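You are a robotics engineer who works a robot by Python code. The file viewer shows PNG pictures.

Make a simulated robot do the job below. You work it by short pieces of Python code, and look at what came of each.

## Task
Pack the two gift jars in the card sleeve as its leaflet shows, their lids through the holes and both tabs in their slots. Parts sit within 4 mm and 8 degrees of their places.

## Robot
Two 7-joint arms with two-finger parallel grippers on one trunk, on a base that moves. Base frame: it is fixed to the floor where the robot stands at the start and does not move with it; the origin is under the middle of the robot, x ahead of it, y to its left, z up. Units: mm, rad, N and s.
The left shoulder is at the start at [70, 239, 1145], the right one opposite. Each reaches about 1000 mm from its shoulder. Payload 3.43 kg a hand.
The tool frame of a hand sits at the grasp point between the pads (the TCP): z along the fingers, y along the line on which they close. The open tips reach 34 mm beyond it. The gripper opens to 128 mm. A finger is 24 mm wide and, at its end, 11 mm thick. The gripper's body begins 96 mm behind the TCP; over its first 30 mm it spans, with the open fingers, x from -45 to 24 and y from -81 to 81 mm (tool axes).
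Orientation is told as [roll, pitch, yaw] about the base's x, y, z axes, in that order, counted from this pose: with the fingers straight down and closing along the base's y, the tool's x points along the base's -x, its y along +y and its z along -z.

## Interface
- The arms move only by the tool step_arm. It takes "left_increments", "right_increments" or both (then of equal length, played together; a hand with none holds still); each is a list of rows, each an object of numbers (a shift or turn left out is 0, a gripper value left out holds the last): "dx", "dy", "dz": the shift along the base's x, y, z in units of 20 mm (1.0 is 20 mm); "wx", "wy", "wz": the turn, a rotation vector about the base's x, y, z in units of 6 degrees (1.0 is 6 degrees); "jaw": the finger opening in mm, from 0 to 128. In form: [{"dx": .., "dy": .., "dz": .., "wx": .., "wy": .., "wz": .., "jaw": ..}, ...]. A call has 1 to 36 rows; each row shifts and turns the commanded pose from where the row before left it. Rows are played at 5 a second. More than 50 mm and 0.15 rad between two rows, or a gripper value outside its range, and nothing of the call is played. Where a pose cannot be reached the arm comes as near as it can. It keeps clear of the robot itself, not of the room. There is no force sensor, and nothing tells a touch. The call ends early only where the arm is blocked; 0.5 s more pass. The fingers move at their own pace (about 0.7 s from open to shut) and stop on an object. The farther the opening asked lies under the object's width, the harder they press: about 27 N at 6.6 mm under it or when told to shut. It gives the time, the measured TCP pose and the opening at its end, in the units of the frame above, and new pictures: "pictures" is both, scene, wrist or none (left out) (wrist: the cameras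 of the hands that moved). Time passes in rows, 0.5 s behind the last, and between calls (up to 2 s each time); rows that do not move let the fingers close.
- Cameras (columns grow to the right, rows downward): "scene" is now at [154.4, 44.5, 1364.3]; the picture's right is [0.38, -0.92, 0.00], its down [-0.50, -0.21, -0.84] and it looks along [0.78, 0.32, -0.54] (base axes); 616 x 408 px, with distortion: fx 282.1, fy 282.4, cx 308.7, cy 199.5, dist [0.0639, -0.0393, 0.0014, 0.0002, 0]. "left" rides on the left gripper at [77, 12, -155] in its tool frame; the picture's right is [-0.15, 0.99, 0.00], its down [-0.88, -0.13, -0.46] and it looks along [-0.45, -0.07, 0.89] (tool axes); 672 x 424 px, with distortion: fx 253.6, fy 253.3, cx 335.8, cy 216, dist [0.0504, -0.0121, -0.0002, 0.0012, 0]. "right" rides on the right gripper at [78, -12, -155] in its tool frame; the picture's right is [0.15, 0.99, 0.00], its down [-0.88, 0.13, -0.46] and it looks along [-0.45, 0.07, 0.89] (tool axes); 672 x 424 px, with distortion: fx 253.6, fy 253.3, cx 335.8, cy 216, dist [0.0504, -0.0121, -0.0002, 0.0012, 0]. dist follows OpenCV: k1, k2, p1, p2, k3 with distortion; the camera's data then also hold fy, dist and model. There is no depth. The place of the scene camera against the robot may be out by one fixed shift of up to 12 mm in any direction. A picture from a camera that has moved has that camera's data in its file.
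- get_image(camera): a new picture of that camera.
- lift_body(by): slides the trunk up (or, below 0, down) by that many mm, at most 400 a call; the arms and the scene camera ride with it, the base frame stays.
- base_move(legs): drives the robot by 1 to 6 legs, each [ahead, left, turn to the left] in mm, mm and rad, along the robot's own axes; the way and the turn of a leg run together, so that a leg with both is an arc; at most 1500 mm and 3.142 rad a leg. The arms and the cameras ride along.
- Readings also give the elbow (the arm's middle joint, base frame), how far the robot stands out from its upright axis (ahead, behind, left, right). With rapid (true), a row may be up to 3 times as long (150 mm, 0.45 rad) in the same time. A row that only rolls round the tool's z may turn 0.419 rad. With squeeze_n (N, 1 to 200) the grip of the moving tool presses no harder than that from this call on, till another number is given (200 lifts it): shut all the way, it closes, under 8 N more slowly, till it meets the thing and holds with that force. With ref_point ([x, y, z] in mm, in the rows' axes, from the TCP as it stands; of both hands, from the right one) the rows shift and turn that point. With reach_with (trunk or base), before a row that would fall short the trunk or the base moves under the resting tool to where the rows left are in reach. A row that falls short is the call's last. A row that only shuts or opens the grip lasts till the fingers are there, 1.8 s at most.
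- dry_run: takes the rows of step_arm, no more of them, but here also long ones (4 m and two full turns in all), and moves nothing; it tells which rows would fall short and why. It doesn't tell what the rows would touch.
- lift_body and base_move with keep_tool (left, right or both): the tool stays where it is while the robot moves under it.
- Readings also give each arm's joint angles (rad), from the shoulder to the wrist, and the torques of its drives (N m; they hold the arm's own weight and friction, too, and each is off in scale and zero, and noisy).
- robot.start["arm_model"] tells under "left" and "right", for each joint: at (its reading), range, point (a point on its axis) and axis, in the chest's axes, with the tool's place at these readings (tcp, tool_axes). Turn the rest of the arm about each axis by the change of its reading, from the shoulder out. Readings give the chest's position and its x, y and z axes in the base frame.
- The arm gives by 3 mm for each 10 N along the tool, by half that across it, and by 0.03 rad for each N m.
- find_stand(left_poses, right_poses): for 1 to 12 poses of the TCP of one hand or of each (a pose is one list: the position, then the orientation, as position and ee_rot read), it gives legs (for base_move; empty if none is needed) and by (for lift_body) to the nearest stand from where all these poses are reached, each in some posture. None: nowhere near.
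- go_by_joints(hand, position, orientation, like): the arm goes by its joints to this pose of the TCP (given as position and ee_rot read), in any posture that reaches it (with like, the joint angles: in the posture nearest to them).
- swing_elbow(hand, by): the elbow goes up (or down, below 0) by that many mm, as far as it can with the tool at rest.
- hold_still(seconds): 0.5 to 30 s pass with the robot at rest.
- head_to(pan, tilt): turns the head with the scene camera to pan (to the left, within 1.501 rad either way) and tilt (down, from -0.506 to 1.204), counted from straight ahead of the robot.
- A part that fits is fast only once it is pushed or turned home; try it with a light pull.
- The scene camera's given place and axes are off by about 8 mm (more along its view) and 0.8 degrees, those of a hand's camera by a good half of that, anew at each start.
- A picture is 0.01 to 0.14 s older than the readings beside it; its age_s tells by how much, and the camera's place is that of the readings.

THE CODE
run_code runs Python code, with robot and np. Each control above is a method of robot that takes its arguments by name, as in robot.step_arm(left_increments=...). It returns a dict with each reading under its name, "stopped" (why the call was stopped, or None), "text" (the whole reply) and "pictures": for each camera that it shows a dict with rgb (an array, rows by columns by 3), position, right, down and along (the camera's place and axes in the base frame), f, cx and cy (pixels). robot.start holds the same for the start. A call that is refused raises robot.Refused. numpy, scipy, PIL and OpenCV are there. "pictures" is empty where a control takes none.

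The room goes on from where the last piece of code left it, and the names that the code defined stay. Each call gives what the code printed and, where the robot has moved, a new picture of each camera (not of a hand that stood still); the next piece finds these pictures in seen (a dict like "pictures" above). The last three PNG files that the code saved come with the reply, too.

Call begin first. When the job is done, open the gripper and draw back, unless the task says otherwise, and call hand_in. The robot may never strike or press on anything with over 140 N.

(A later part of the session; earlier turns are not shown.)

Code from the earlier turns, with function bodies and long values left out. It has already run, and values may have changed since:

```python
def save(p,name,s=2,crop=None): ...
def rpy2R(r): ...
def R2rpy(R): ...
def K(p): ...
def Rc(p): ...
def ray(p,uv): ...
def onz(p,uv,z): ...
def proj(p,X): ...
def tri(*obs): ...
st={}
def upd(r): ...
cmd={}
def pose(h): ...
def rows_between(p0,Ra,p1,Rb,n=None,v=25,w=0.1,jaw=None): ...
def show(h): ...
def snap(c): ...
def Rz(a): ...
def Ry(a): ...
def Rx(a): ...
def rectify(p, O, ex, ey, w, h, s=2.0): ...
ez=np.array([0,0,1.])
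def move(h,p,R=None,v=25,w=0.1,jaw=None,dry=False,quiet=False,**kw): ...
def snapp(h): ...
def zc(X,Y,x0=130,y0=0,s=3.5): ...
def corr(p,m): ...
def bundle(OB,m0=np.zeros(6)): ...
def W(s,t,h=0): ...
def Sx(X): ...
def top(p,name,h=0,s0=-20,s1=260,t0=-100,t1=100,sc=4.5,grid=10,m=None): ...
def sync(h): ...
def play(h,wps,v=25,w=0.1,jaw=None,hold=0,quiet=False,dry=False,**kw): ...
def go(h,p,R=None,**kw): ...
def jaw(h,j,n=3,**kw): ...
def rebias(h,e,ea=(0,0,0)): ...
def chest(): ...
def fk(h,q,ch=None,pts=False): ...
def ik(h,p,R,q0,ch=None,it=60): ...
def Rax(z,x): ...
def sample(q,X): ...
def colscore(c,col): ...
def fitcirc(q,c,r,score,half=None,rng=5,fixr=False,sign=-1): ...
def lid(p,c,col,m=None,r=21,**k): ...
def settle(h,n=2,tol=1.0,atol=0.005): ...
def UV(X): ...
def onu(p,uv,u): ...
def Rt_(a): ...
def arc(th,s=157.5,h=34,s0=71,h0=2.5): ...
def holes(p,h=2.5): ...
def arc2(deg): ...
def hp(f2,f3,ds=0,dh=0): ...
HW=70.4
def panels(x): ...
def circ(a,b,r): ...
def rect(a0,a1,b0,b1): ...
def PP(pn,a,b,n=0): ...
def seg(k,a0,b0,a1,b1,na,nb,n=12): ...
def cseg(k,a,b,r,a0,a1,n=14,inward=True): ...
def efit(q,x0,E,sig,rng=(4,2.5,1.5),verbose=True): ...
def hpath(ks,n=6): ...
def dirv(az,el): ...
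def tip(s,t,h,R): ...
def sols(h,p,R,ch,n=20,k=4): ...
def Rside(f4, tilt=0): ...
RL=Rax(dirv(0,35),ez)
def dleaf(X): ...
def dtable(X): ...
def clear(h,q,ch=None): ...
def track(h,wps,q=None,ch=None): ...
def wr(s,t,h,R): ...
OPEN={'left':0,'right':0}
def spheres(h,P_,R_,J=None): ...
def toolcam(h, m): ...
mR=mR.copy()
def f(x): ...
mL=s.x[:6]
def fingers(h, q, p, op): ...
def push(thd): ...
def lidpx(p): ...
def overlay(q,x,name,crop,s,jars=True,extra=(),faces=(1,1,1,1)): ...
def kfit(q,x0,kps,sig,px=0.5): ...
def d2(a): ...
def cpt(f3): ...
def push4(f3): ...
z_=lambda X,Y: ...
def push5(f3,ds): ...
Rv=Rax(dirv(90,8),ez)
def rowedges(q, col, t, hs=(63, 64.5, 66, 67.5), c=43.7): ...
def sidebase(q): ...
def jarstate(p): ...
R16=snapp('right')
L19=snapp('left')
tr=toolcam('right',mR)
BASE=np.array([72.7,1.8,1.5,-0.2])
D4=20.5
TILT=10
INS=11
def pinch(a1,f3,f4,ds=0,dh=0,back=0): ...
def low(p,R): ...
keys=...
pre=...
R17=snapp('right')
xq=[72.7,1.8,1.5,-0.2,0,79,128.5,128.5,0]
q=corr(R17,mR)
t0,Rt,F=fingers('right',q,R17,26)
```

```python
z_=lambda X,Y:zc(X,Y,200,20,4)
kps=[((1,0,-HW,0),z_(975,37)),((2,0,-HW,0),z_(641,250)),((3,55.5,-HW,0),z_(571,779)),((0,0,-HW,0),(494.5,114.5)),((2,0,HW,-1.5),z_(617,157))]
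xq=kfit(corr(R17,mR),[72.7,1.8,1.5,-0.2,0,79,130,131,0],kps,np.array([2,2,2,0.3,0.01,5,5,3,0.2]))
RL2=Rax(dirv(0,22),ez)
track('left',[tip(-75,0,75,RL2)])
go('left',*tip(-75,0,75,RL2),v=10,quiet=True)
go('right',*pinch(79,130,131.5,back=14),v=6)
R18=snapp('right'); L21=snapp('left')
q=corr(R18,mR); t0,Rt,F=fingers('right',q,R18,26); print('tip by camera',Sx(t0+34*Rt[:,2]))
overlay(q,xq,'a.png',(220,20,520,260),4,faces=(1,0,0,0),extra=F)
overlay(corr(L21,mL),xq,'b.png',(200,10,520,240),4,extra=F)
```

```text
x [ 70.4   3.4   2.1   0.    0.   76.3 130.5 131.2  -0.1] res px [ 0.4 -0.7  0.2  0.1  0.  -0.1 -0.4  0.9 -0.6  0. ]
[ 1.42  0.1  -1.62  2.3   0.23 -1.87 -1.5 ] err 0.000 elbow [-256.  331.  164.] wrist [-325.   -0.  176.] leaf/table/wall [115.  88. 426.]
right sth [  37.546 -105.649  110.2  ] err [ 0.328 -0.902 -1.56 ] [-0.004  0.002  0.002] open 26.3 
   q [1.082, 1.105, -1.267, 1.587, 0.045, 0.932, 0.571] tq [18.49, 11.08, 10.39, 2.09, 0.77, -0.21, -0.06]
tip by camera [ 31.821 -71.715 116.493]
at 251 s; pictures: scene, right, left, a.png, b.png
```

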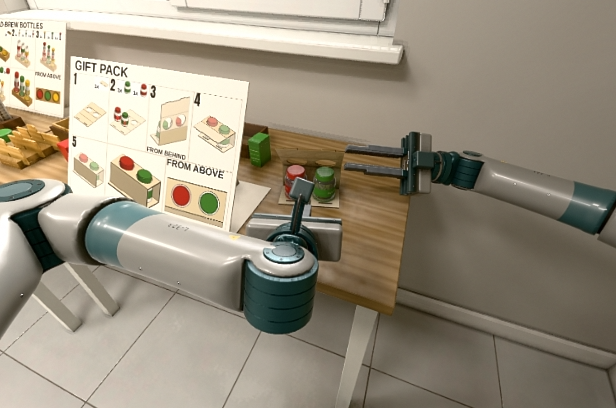

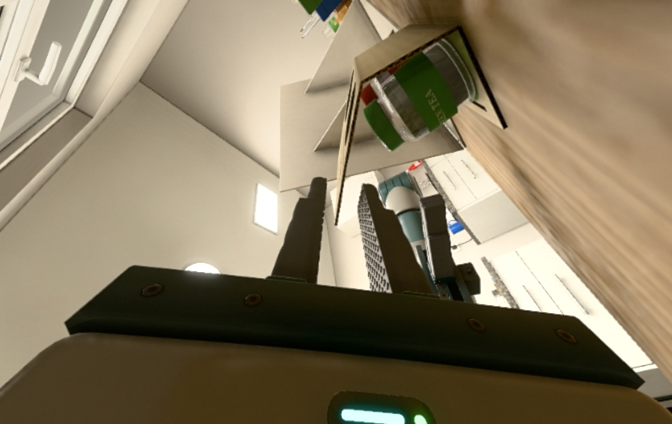

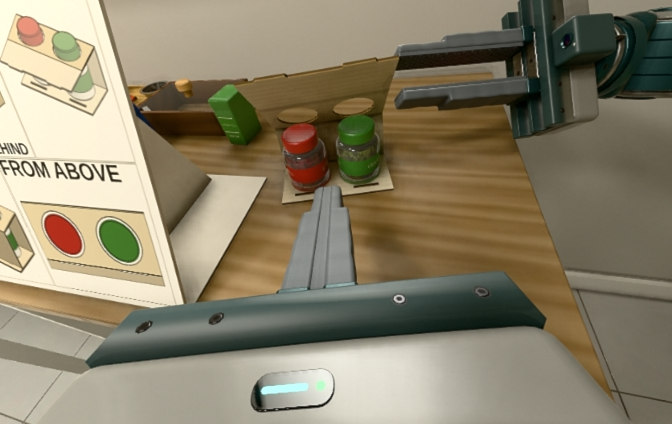

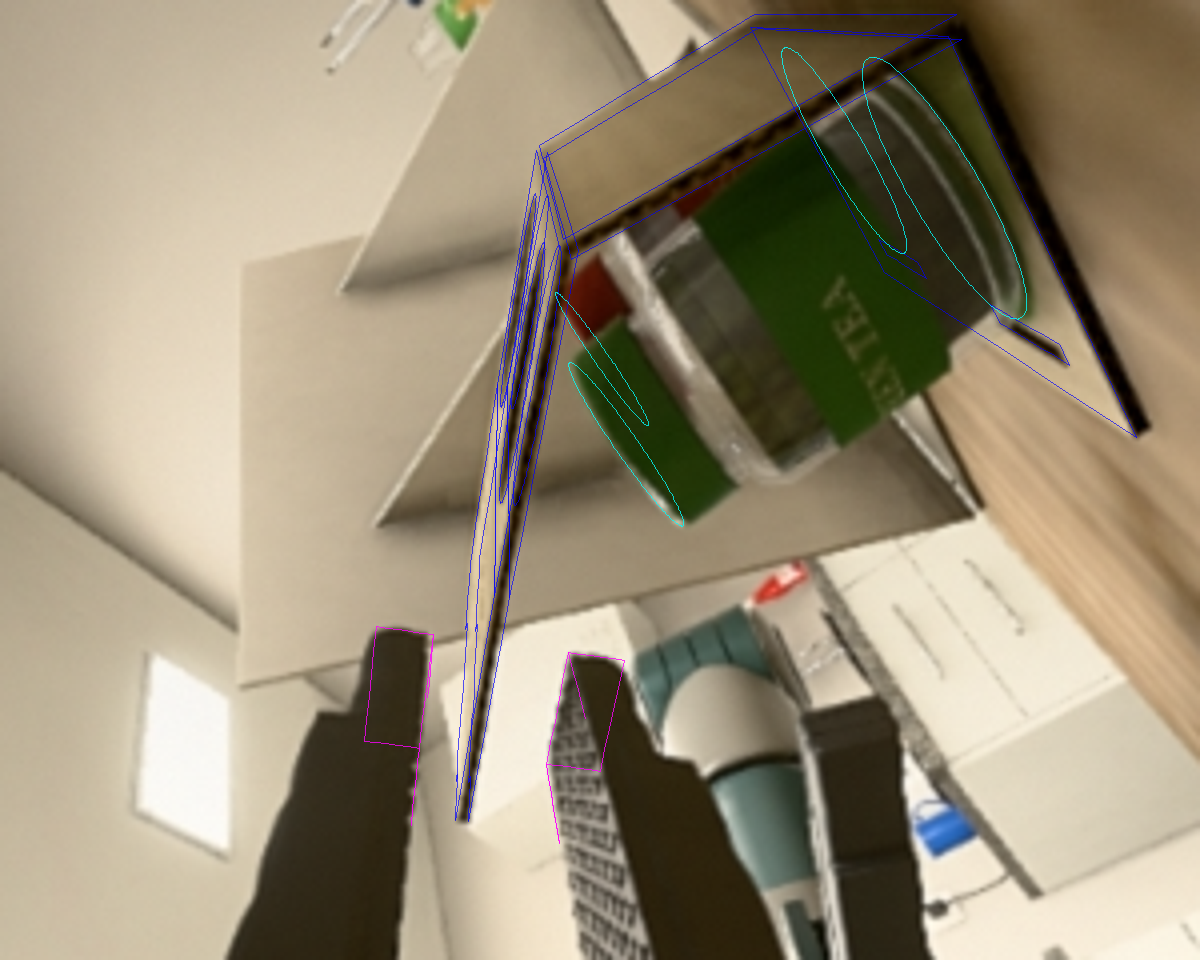

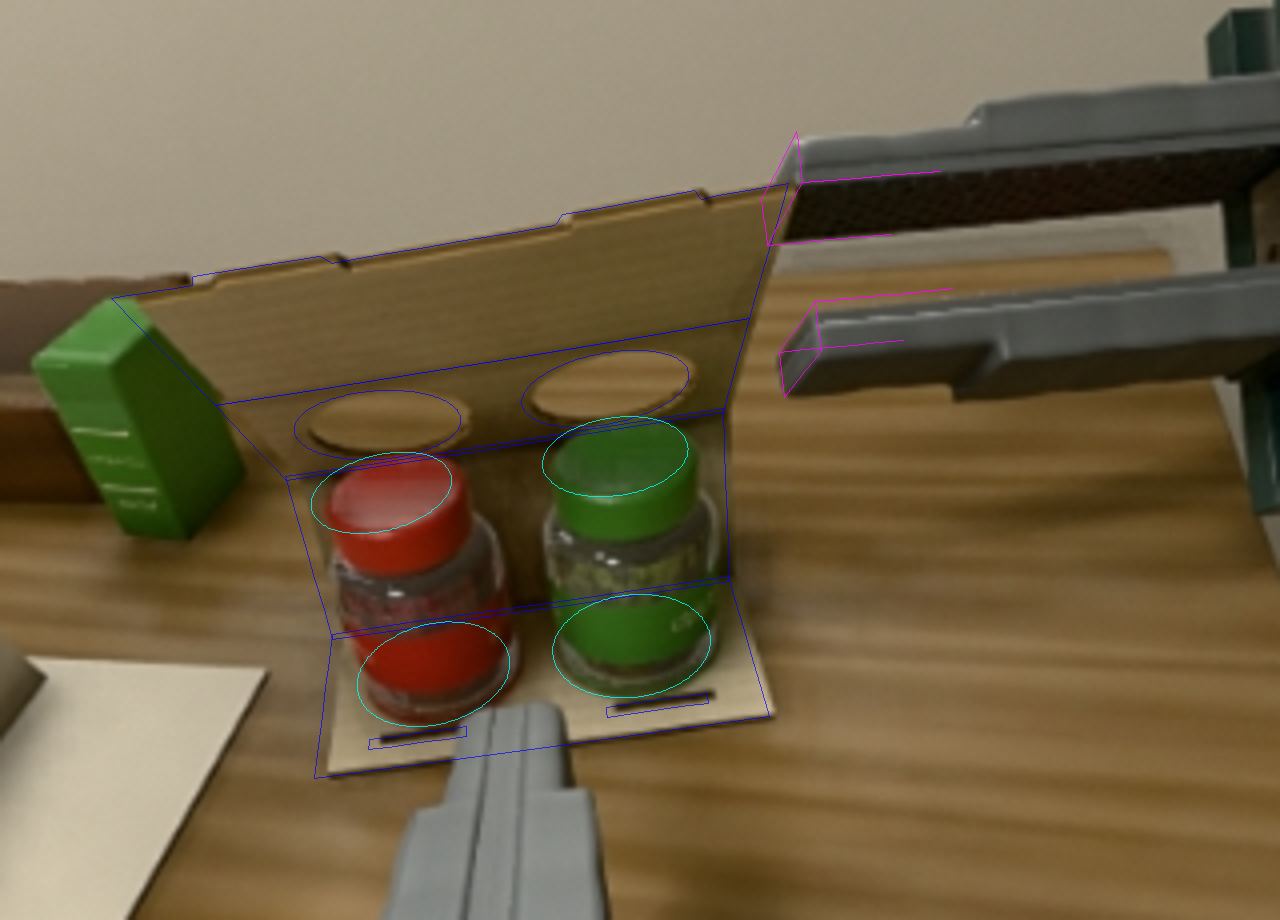

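```python
go('right',*pinch(79,130,131.5,back=-0.5),v=3)
L22=snapp('left')
jaw('right',10,n=2); jaw('right',0,n=5)
R19=snapp('right'); L23=snapp('left')
q=corr(R19,mR); t0,Rt,F=fingers('right',q,R19,3); print('tip by camera',Sx(t0+34*Rt[:,2]),Sx(pose('right')[0]))
overlay(q,xq,'a.png',(220,10,540,250),4,faces=(1,0,0,0))
save(L23,'b.png',5,(210,20,470,220))
```

```text
right sth [ 34.656 -91.065 112.4  ] err [-0.945 -0.603 -1.246] [-0.002 -0.002  0.001] open 26.3 
   q [1.089, 1.087, -1.267, 1.604, 0.038, 0.897, 0.578] tq [19.06, 9.88, 10.42, 1.9, 0.75, -0.25, -0.12]
opening 10.1
opening 1.8
tip by camera [ 30.445 -57.465 119.576] [ 34.91 -91.54 112.1 ]
at 255 s; pictures: scene, right, a.png, b.png
```

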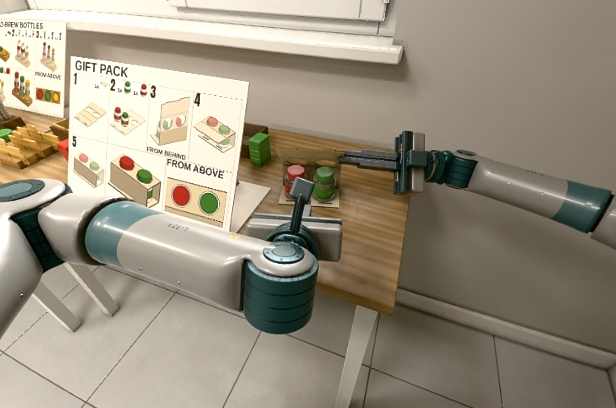

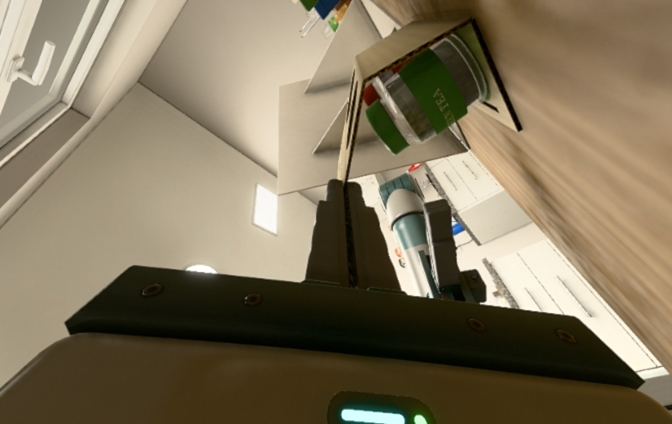

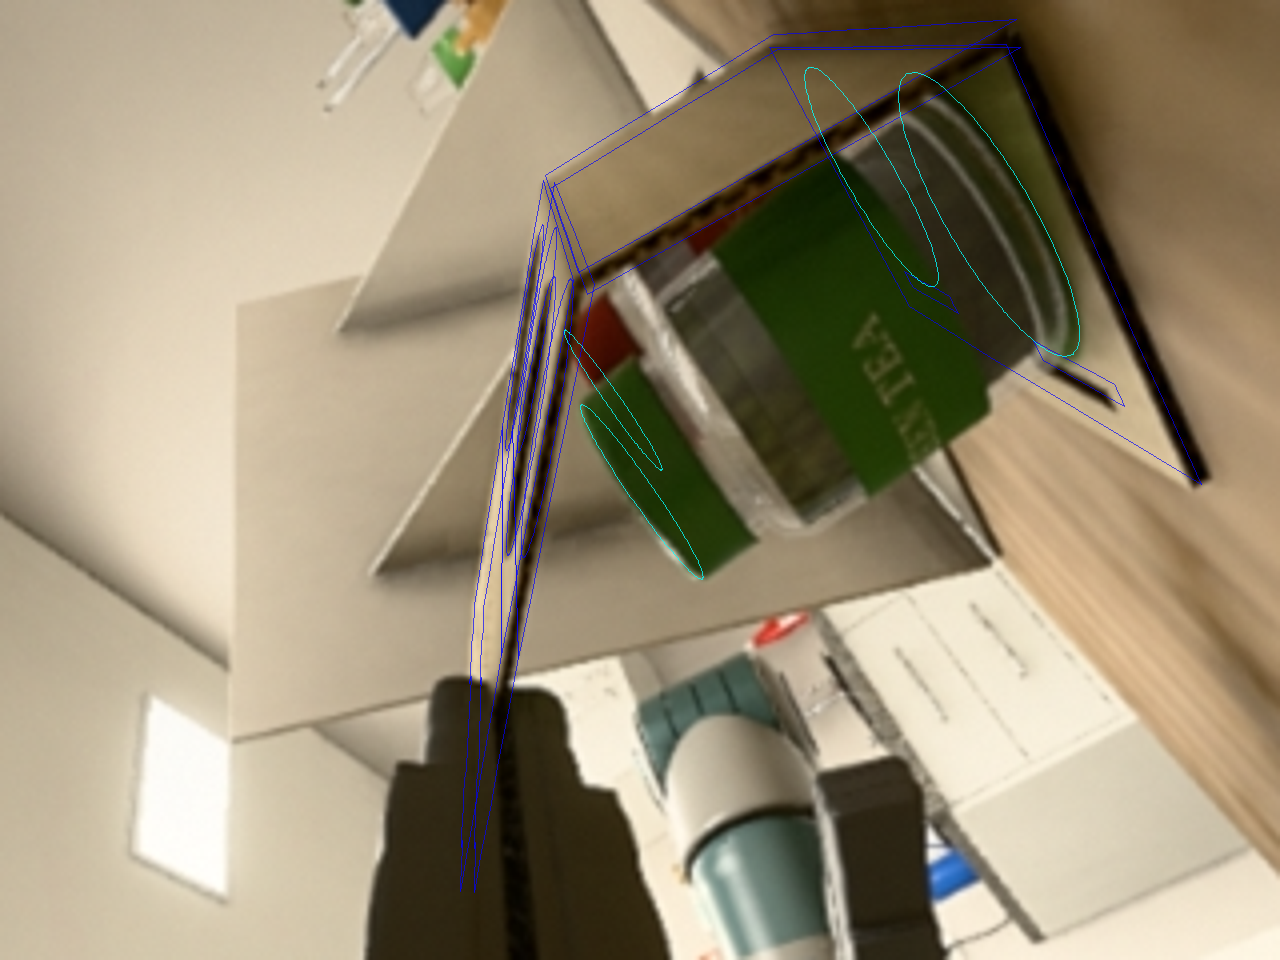

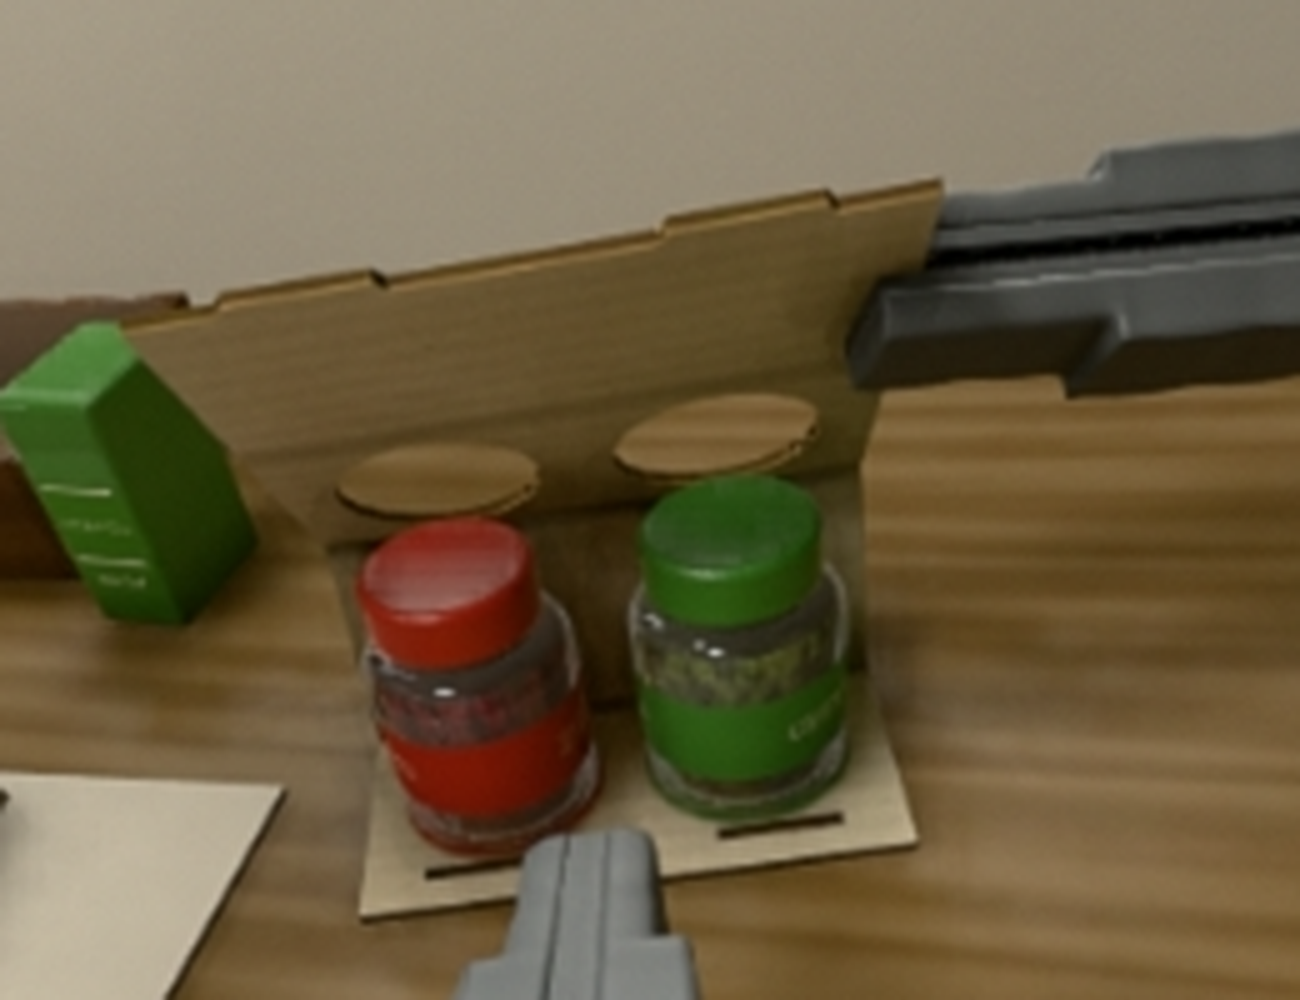

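```python
BASE=np.array([70.9,1.8,2.2,-0.2])
def pz(a1,f3,f4,ds=0,dh=0): return pinch(a1,f3,f4,ds,dh,back=-0.5)
print(pz(76.7,130.5,131.5)[0]-cmd['right'][0])
def kpath(ks,step=2.5):
    out=[]
    for a,b in zip(ks[:-1],ks[1:]):
        a=np.array(a,float);b=np.array(b,float); n=int(max(1,np.ceil(np.abs(b-a).max()/step)))
        out+=[pz(*(a+(b-a)*f)) for f in np.linspace(0,1,n+1)[1:]]
    return out
play('right',kpath([(76.7,130.5,131.5,0,0),(83,142,148,0,-0.3),(87.5,153,166,0,-0.5)],2))
R20=snapp('right'); L24=snapp('left')
x0=[70.9,3,2,0,0,87.5,153,166,0]
overlay(corr(R20,mR),x0,'a.png',(220,10,540,250),4,faces=(1,0,0,0))
overlay(corr(L24,mL),[73,1.3,0.5,-0.3,0,87.5,153,166,0],'b.png',(210,50,470,220),5,faces=(1,1,-1,-1))
```

```text
[ 0.038  0.023 -0.114]
right sth [  6.229 -91.46   88.8  ] err [-0.019 -1.094 -0.183] [-0.005  0.001  0.002] open 1.8 
   q [0.993, 1.098, -1.159, 1.663, -0.143, 0.899, 0.099] tq [18.05, 12.39, 11.21, 1.75, 0.86, -0.28, -0.19]
at 259 s; pictures: scene, right, a.png, b.png
```

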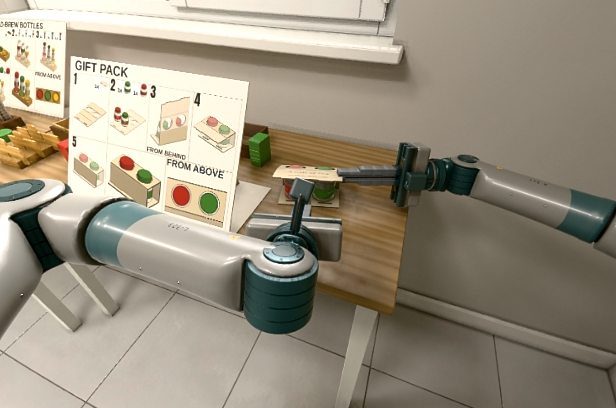

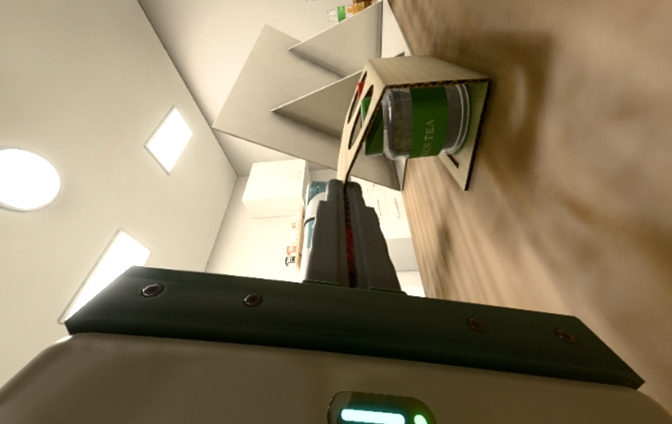

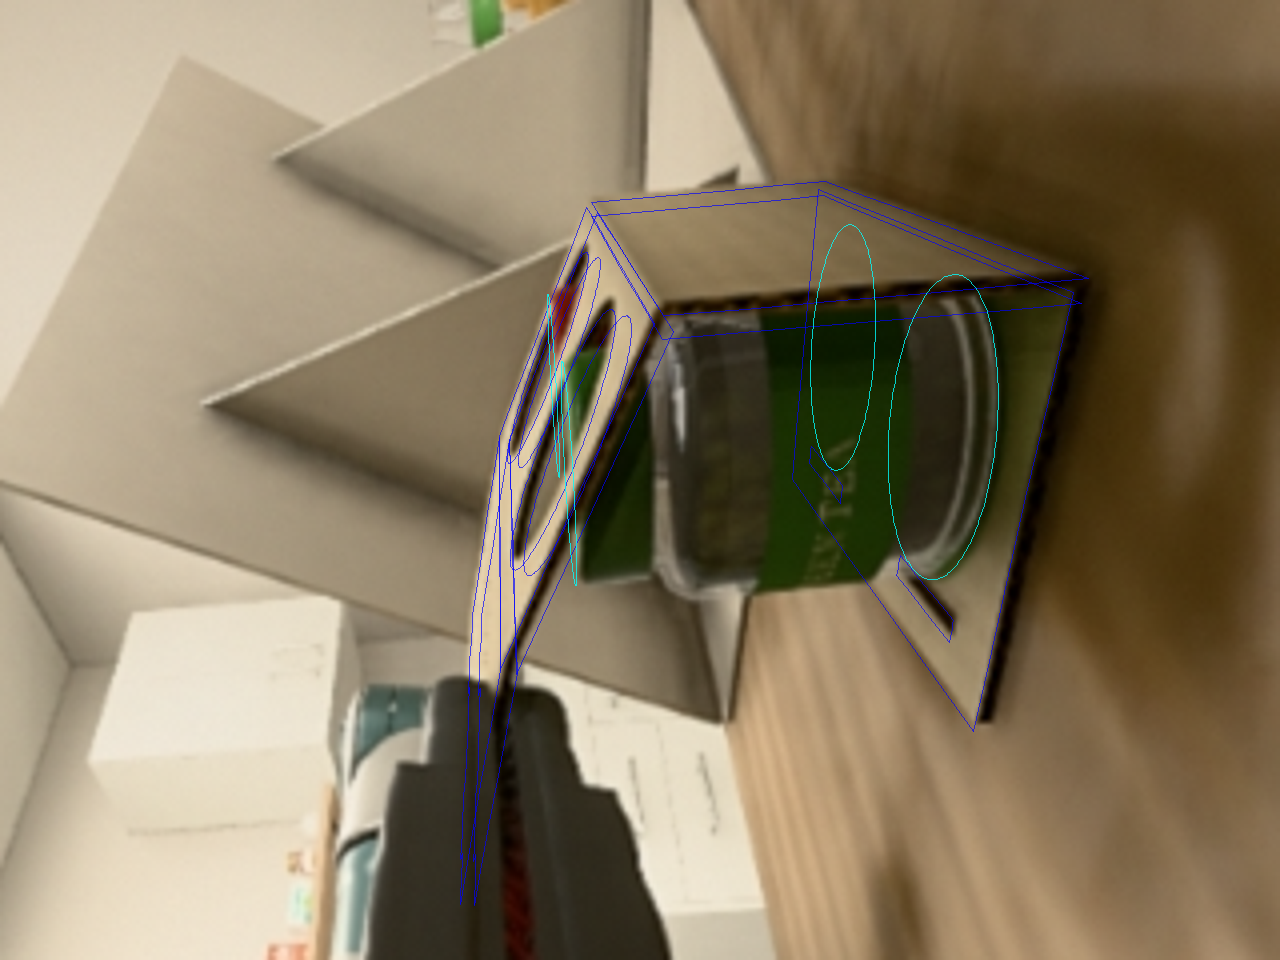

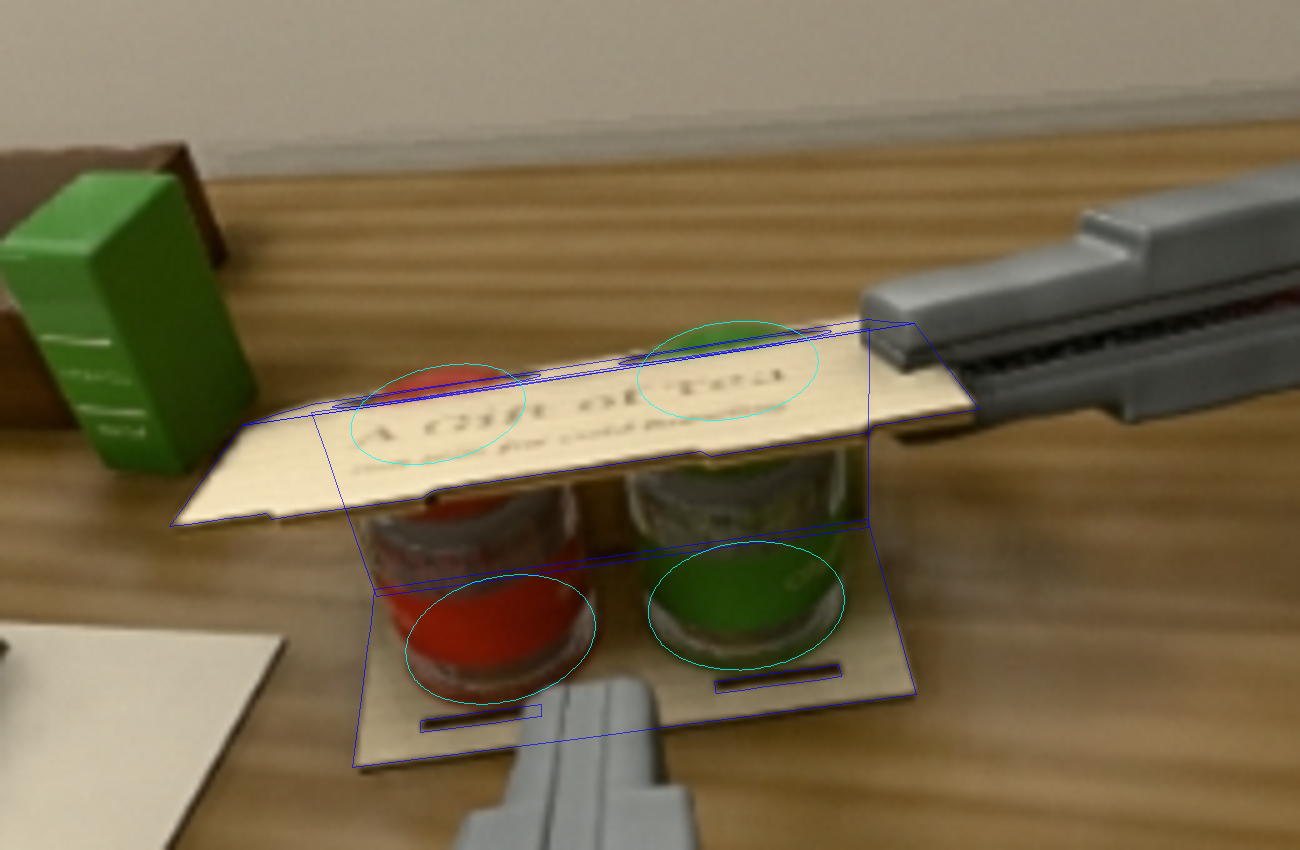

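```python
sgp=np.array([3,2,3,0.3,1.0,5,5,1,0.2])
def prof(p,x0,pts,crop=(220,10),s=4):
    keys={'n':(0,0,-HW,0),'c1':(1,0,-HW,0),'c2':(2,0,-HW,0),'c3':(3,0,-HW,0),'e':(3,55.5,-HW,0),'c2L':(2,0,HW,0),'c3L':(3,0,HW,0)}
    return kfit(corr(p,mR),x0,[(keys[k],zc(*uv,crop[0],crop[1],s)) for k,uv in pts.items()],sgp)
prof(R20,[70.9,3,2,0,0,87.5,153,166,0],dict(n=(985,720),c1=(1082,281),c2=(664,311),c3=(515,655),c2L=(592,203)))
play('right',kpath([(87.5,153,166,0,-0.5),(89.5,158,180,0,-0.5),(90,159.5,200,0,-0.5)],2))
R21=snapp('right'); L25=snapp('left')
x0=[72,3,2,0,0,89,159.5,200,0]
overlay(corr(R21,mR),x0,'a.png',(260,60,540,290),4.5,faces=(1,0,0,0))
save(L25,'b.png',3,(210,20,672,260))
```

```text
x [ 71.5   5.4   1.6   0.2   0.6  86.6 153.8 166.   -0. ] res px [-0.1 -0.  -0.1 -0.   0.3 -0.1 -0.2  0.9  0.1 -0.2]
right sth [  2.103 -92.171  74.   ] err [ 0.586 -1.821 -0.34 ] [-0.     0.002 -0.003] open 1.8 
   q [0.948, 1.105, -1.08, 1.698, -0.316, 0.871, -0.353] tq [16.8, 12.52, 10.6, 2.12, 0.71, -0.53, -0.05]
at 263 s; pictures: scene, right, a.png, b.png
```

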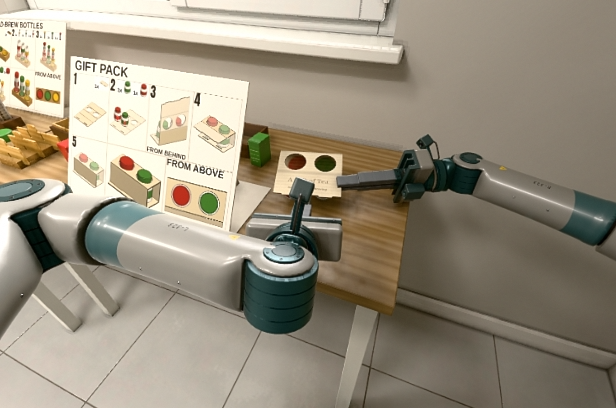

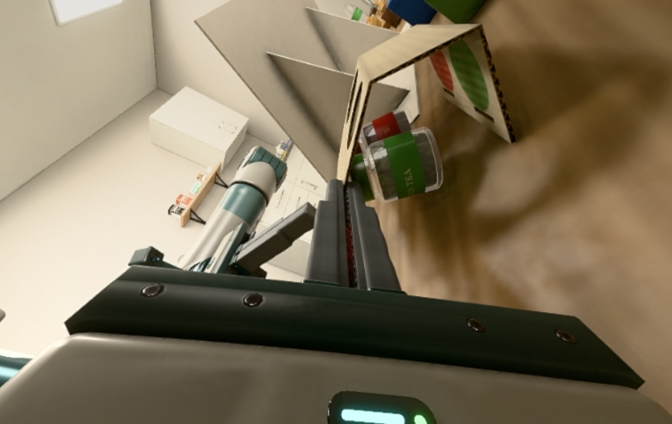

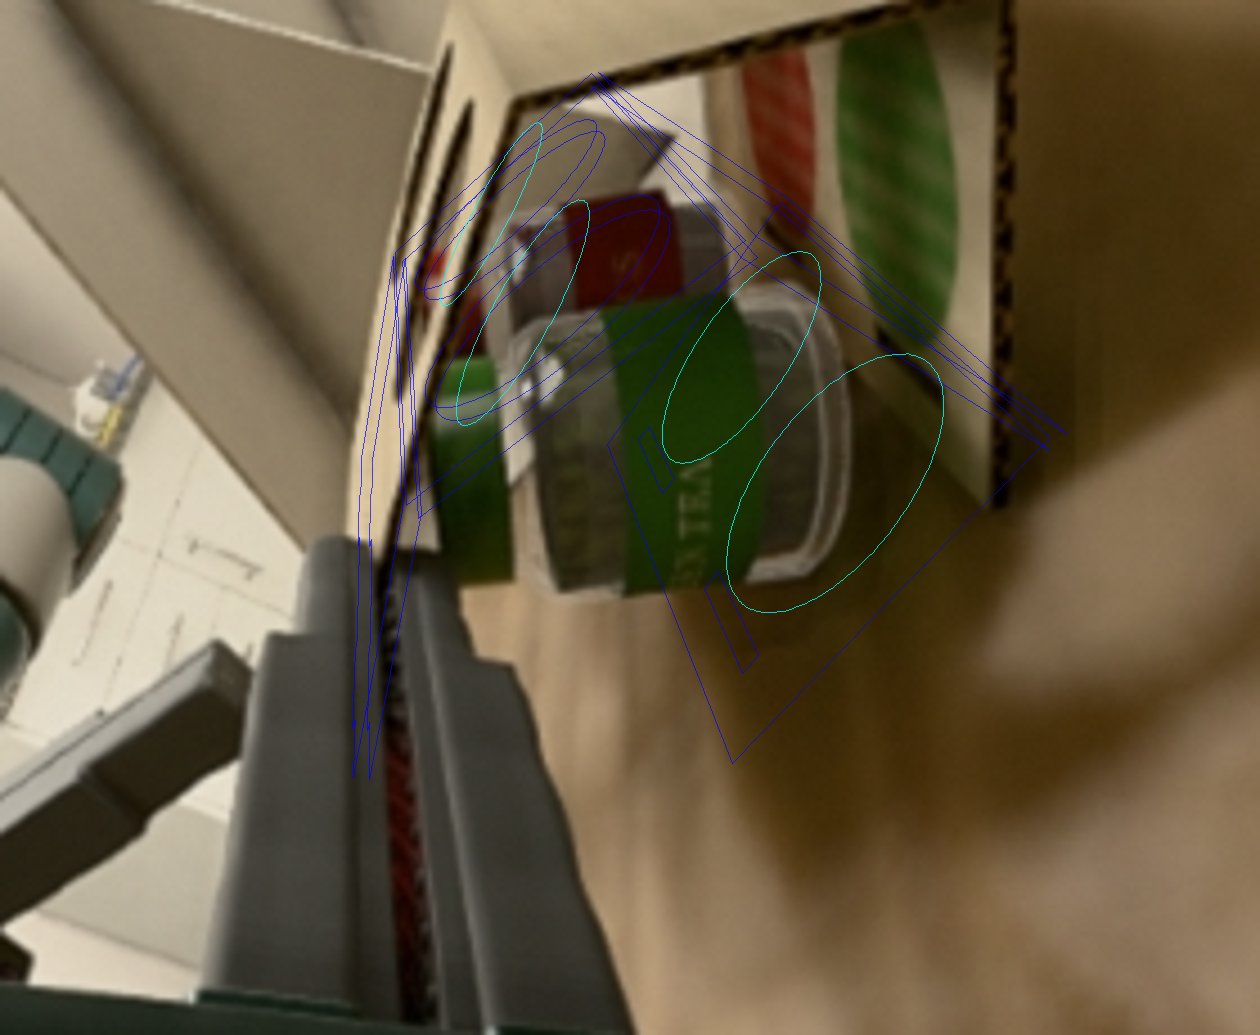

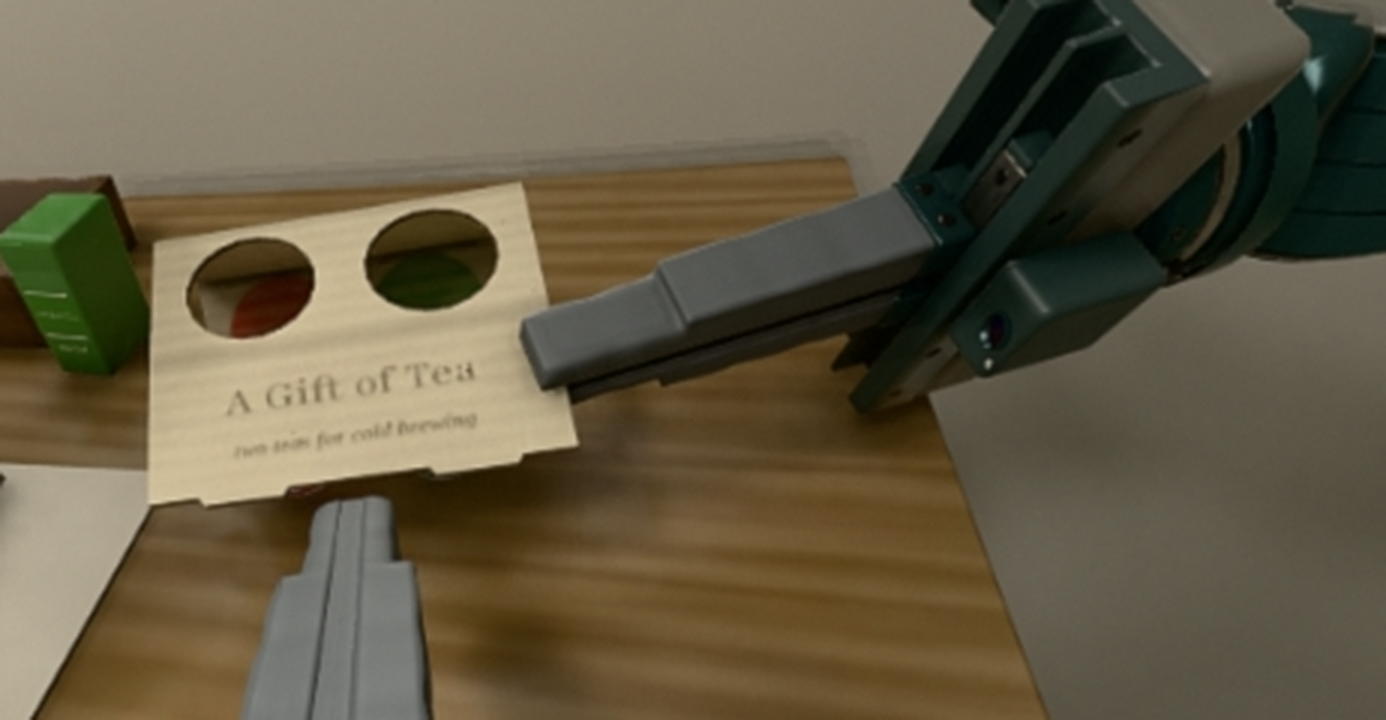

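```python
R22=snapp('right'); L26=snapp('left'); sc=snap('scene')
save(R22,'a.png',5,(300,10,560,240))
save(L26,'b.png',5,(220,50,460,230))
save(sc,'c.png',8,(250,125,380,235))
print(st['clock'])
```

```text
262.9
at 263 s; pictures: a.png, b.png, c.png
```

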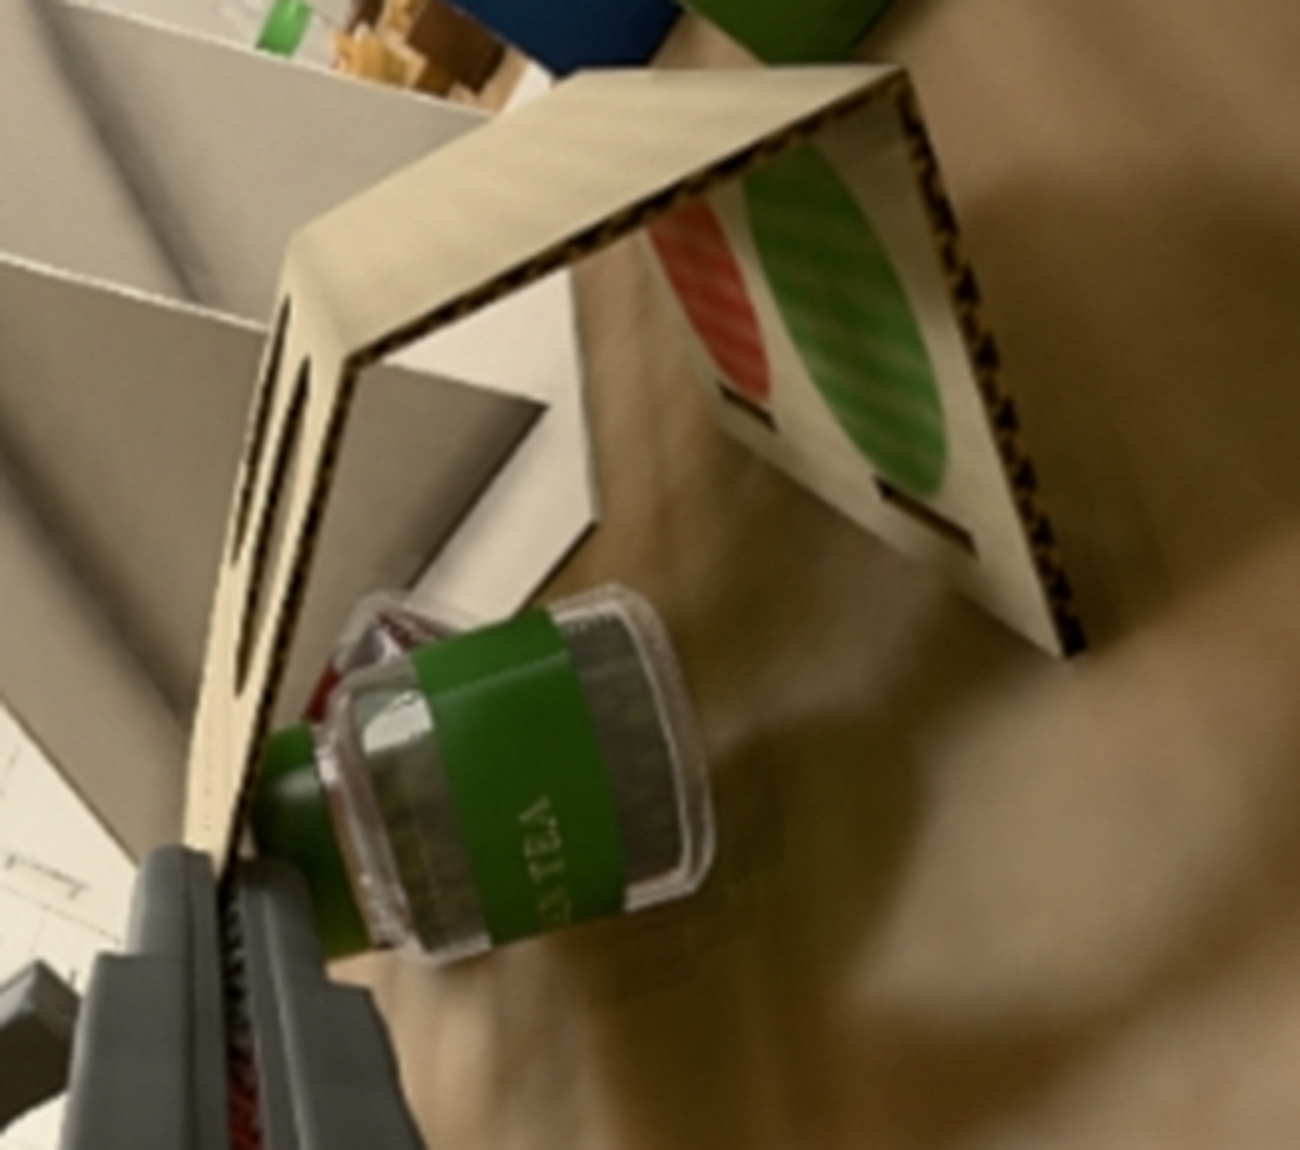

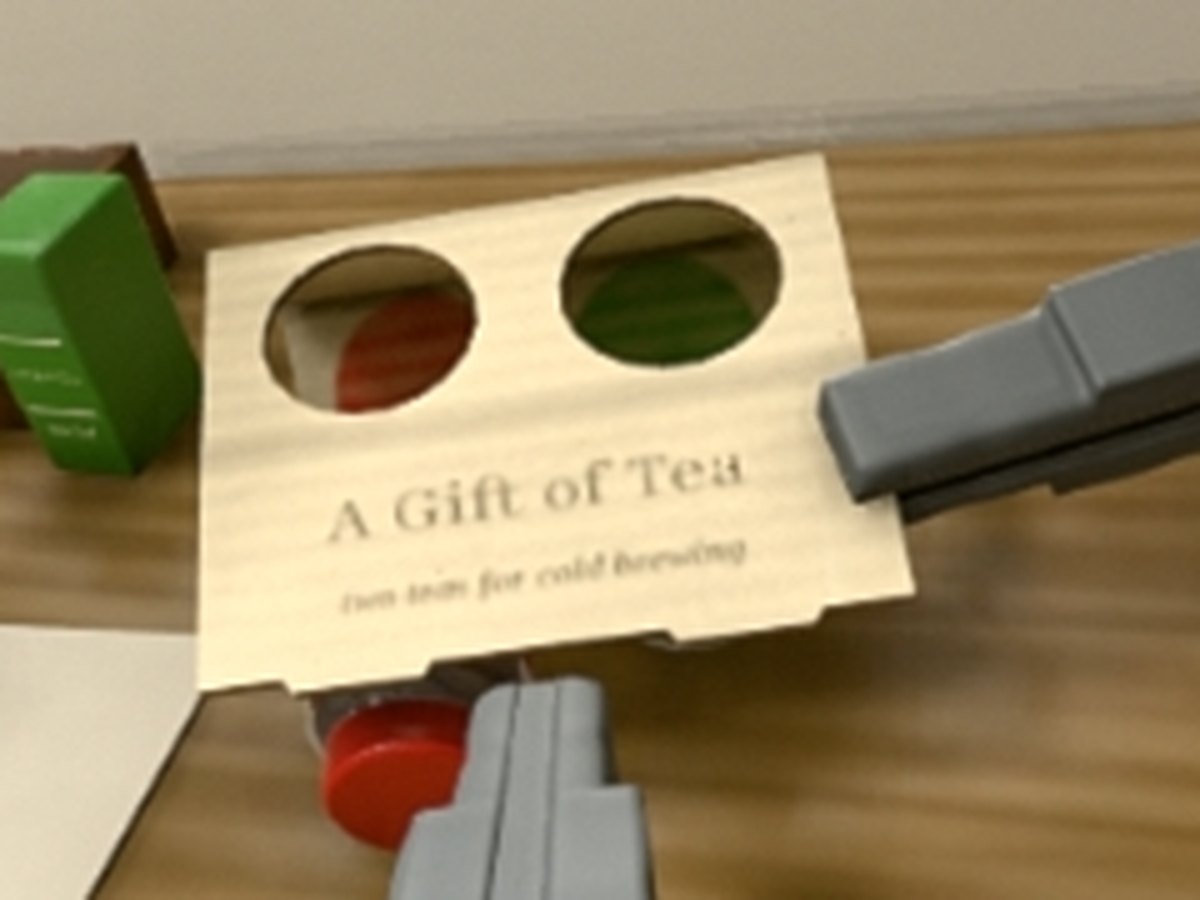

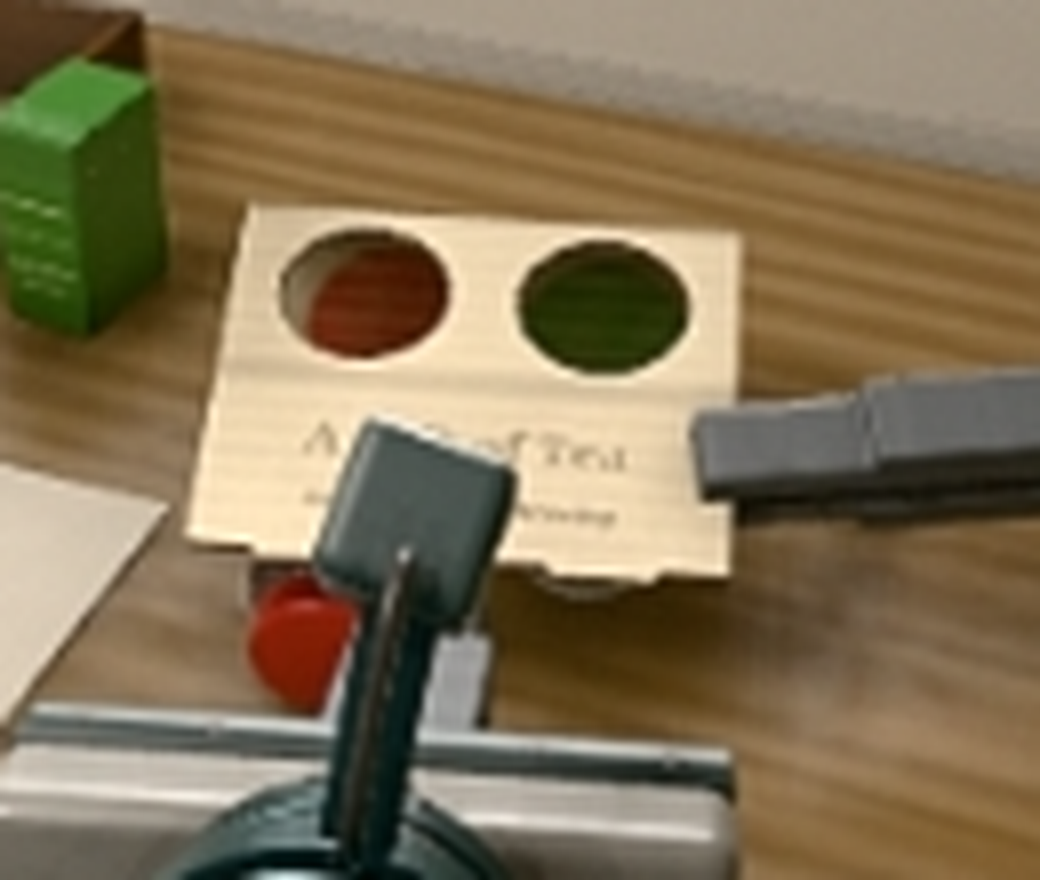

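```python
r=upd(robot.hold_still(seconds=0.5)); print(st['clock'],st['right_opening'],st['right_joint torques'])
R23=snapp('right'); L27=snapp('left'); sc=snap('scene')
save(R23,'a.png',5,(300,10,560,240))
save(L27,'b.png',4,(200,50,480,280))
save(sc,'c.png',8,(250,125,380,235))
```

```text
263.7 1.8 [17.65, 11.87, 10.3, 1.63, 0.59, -0.54, -0.01]
at 264 s; pictures: scene, a.png, b.png, c.png
```

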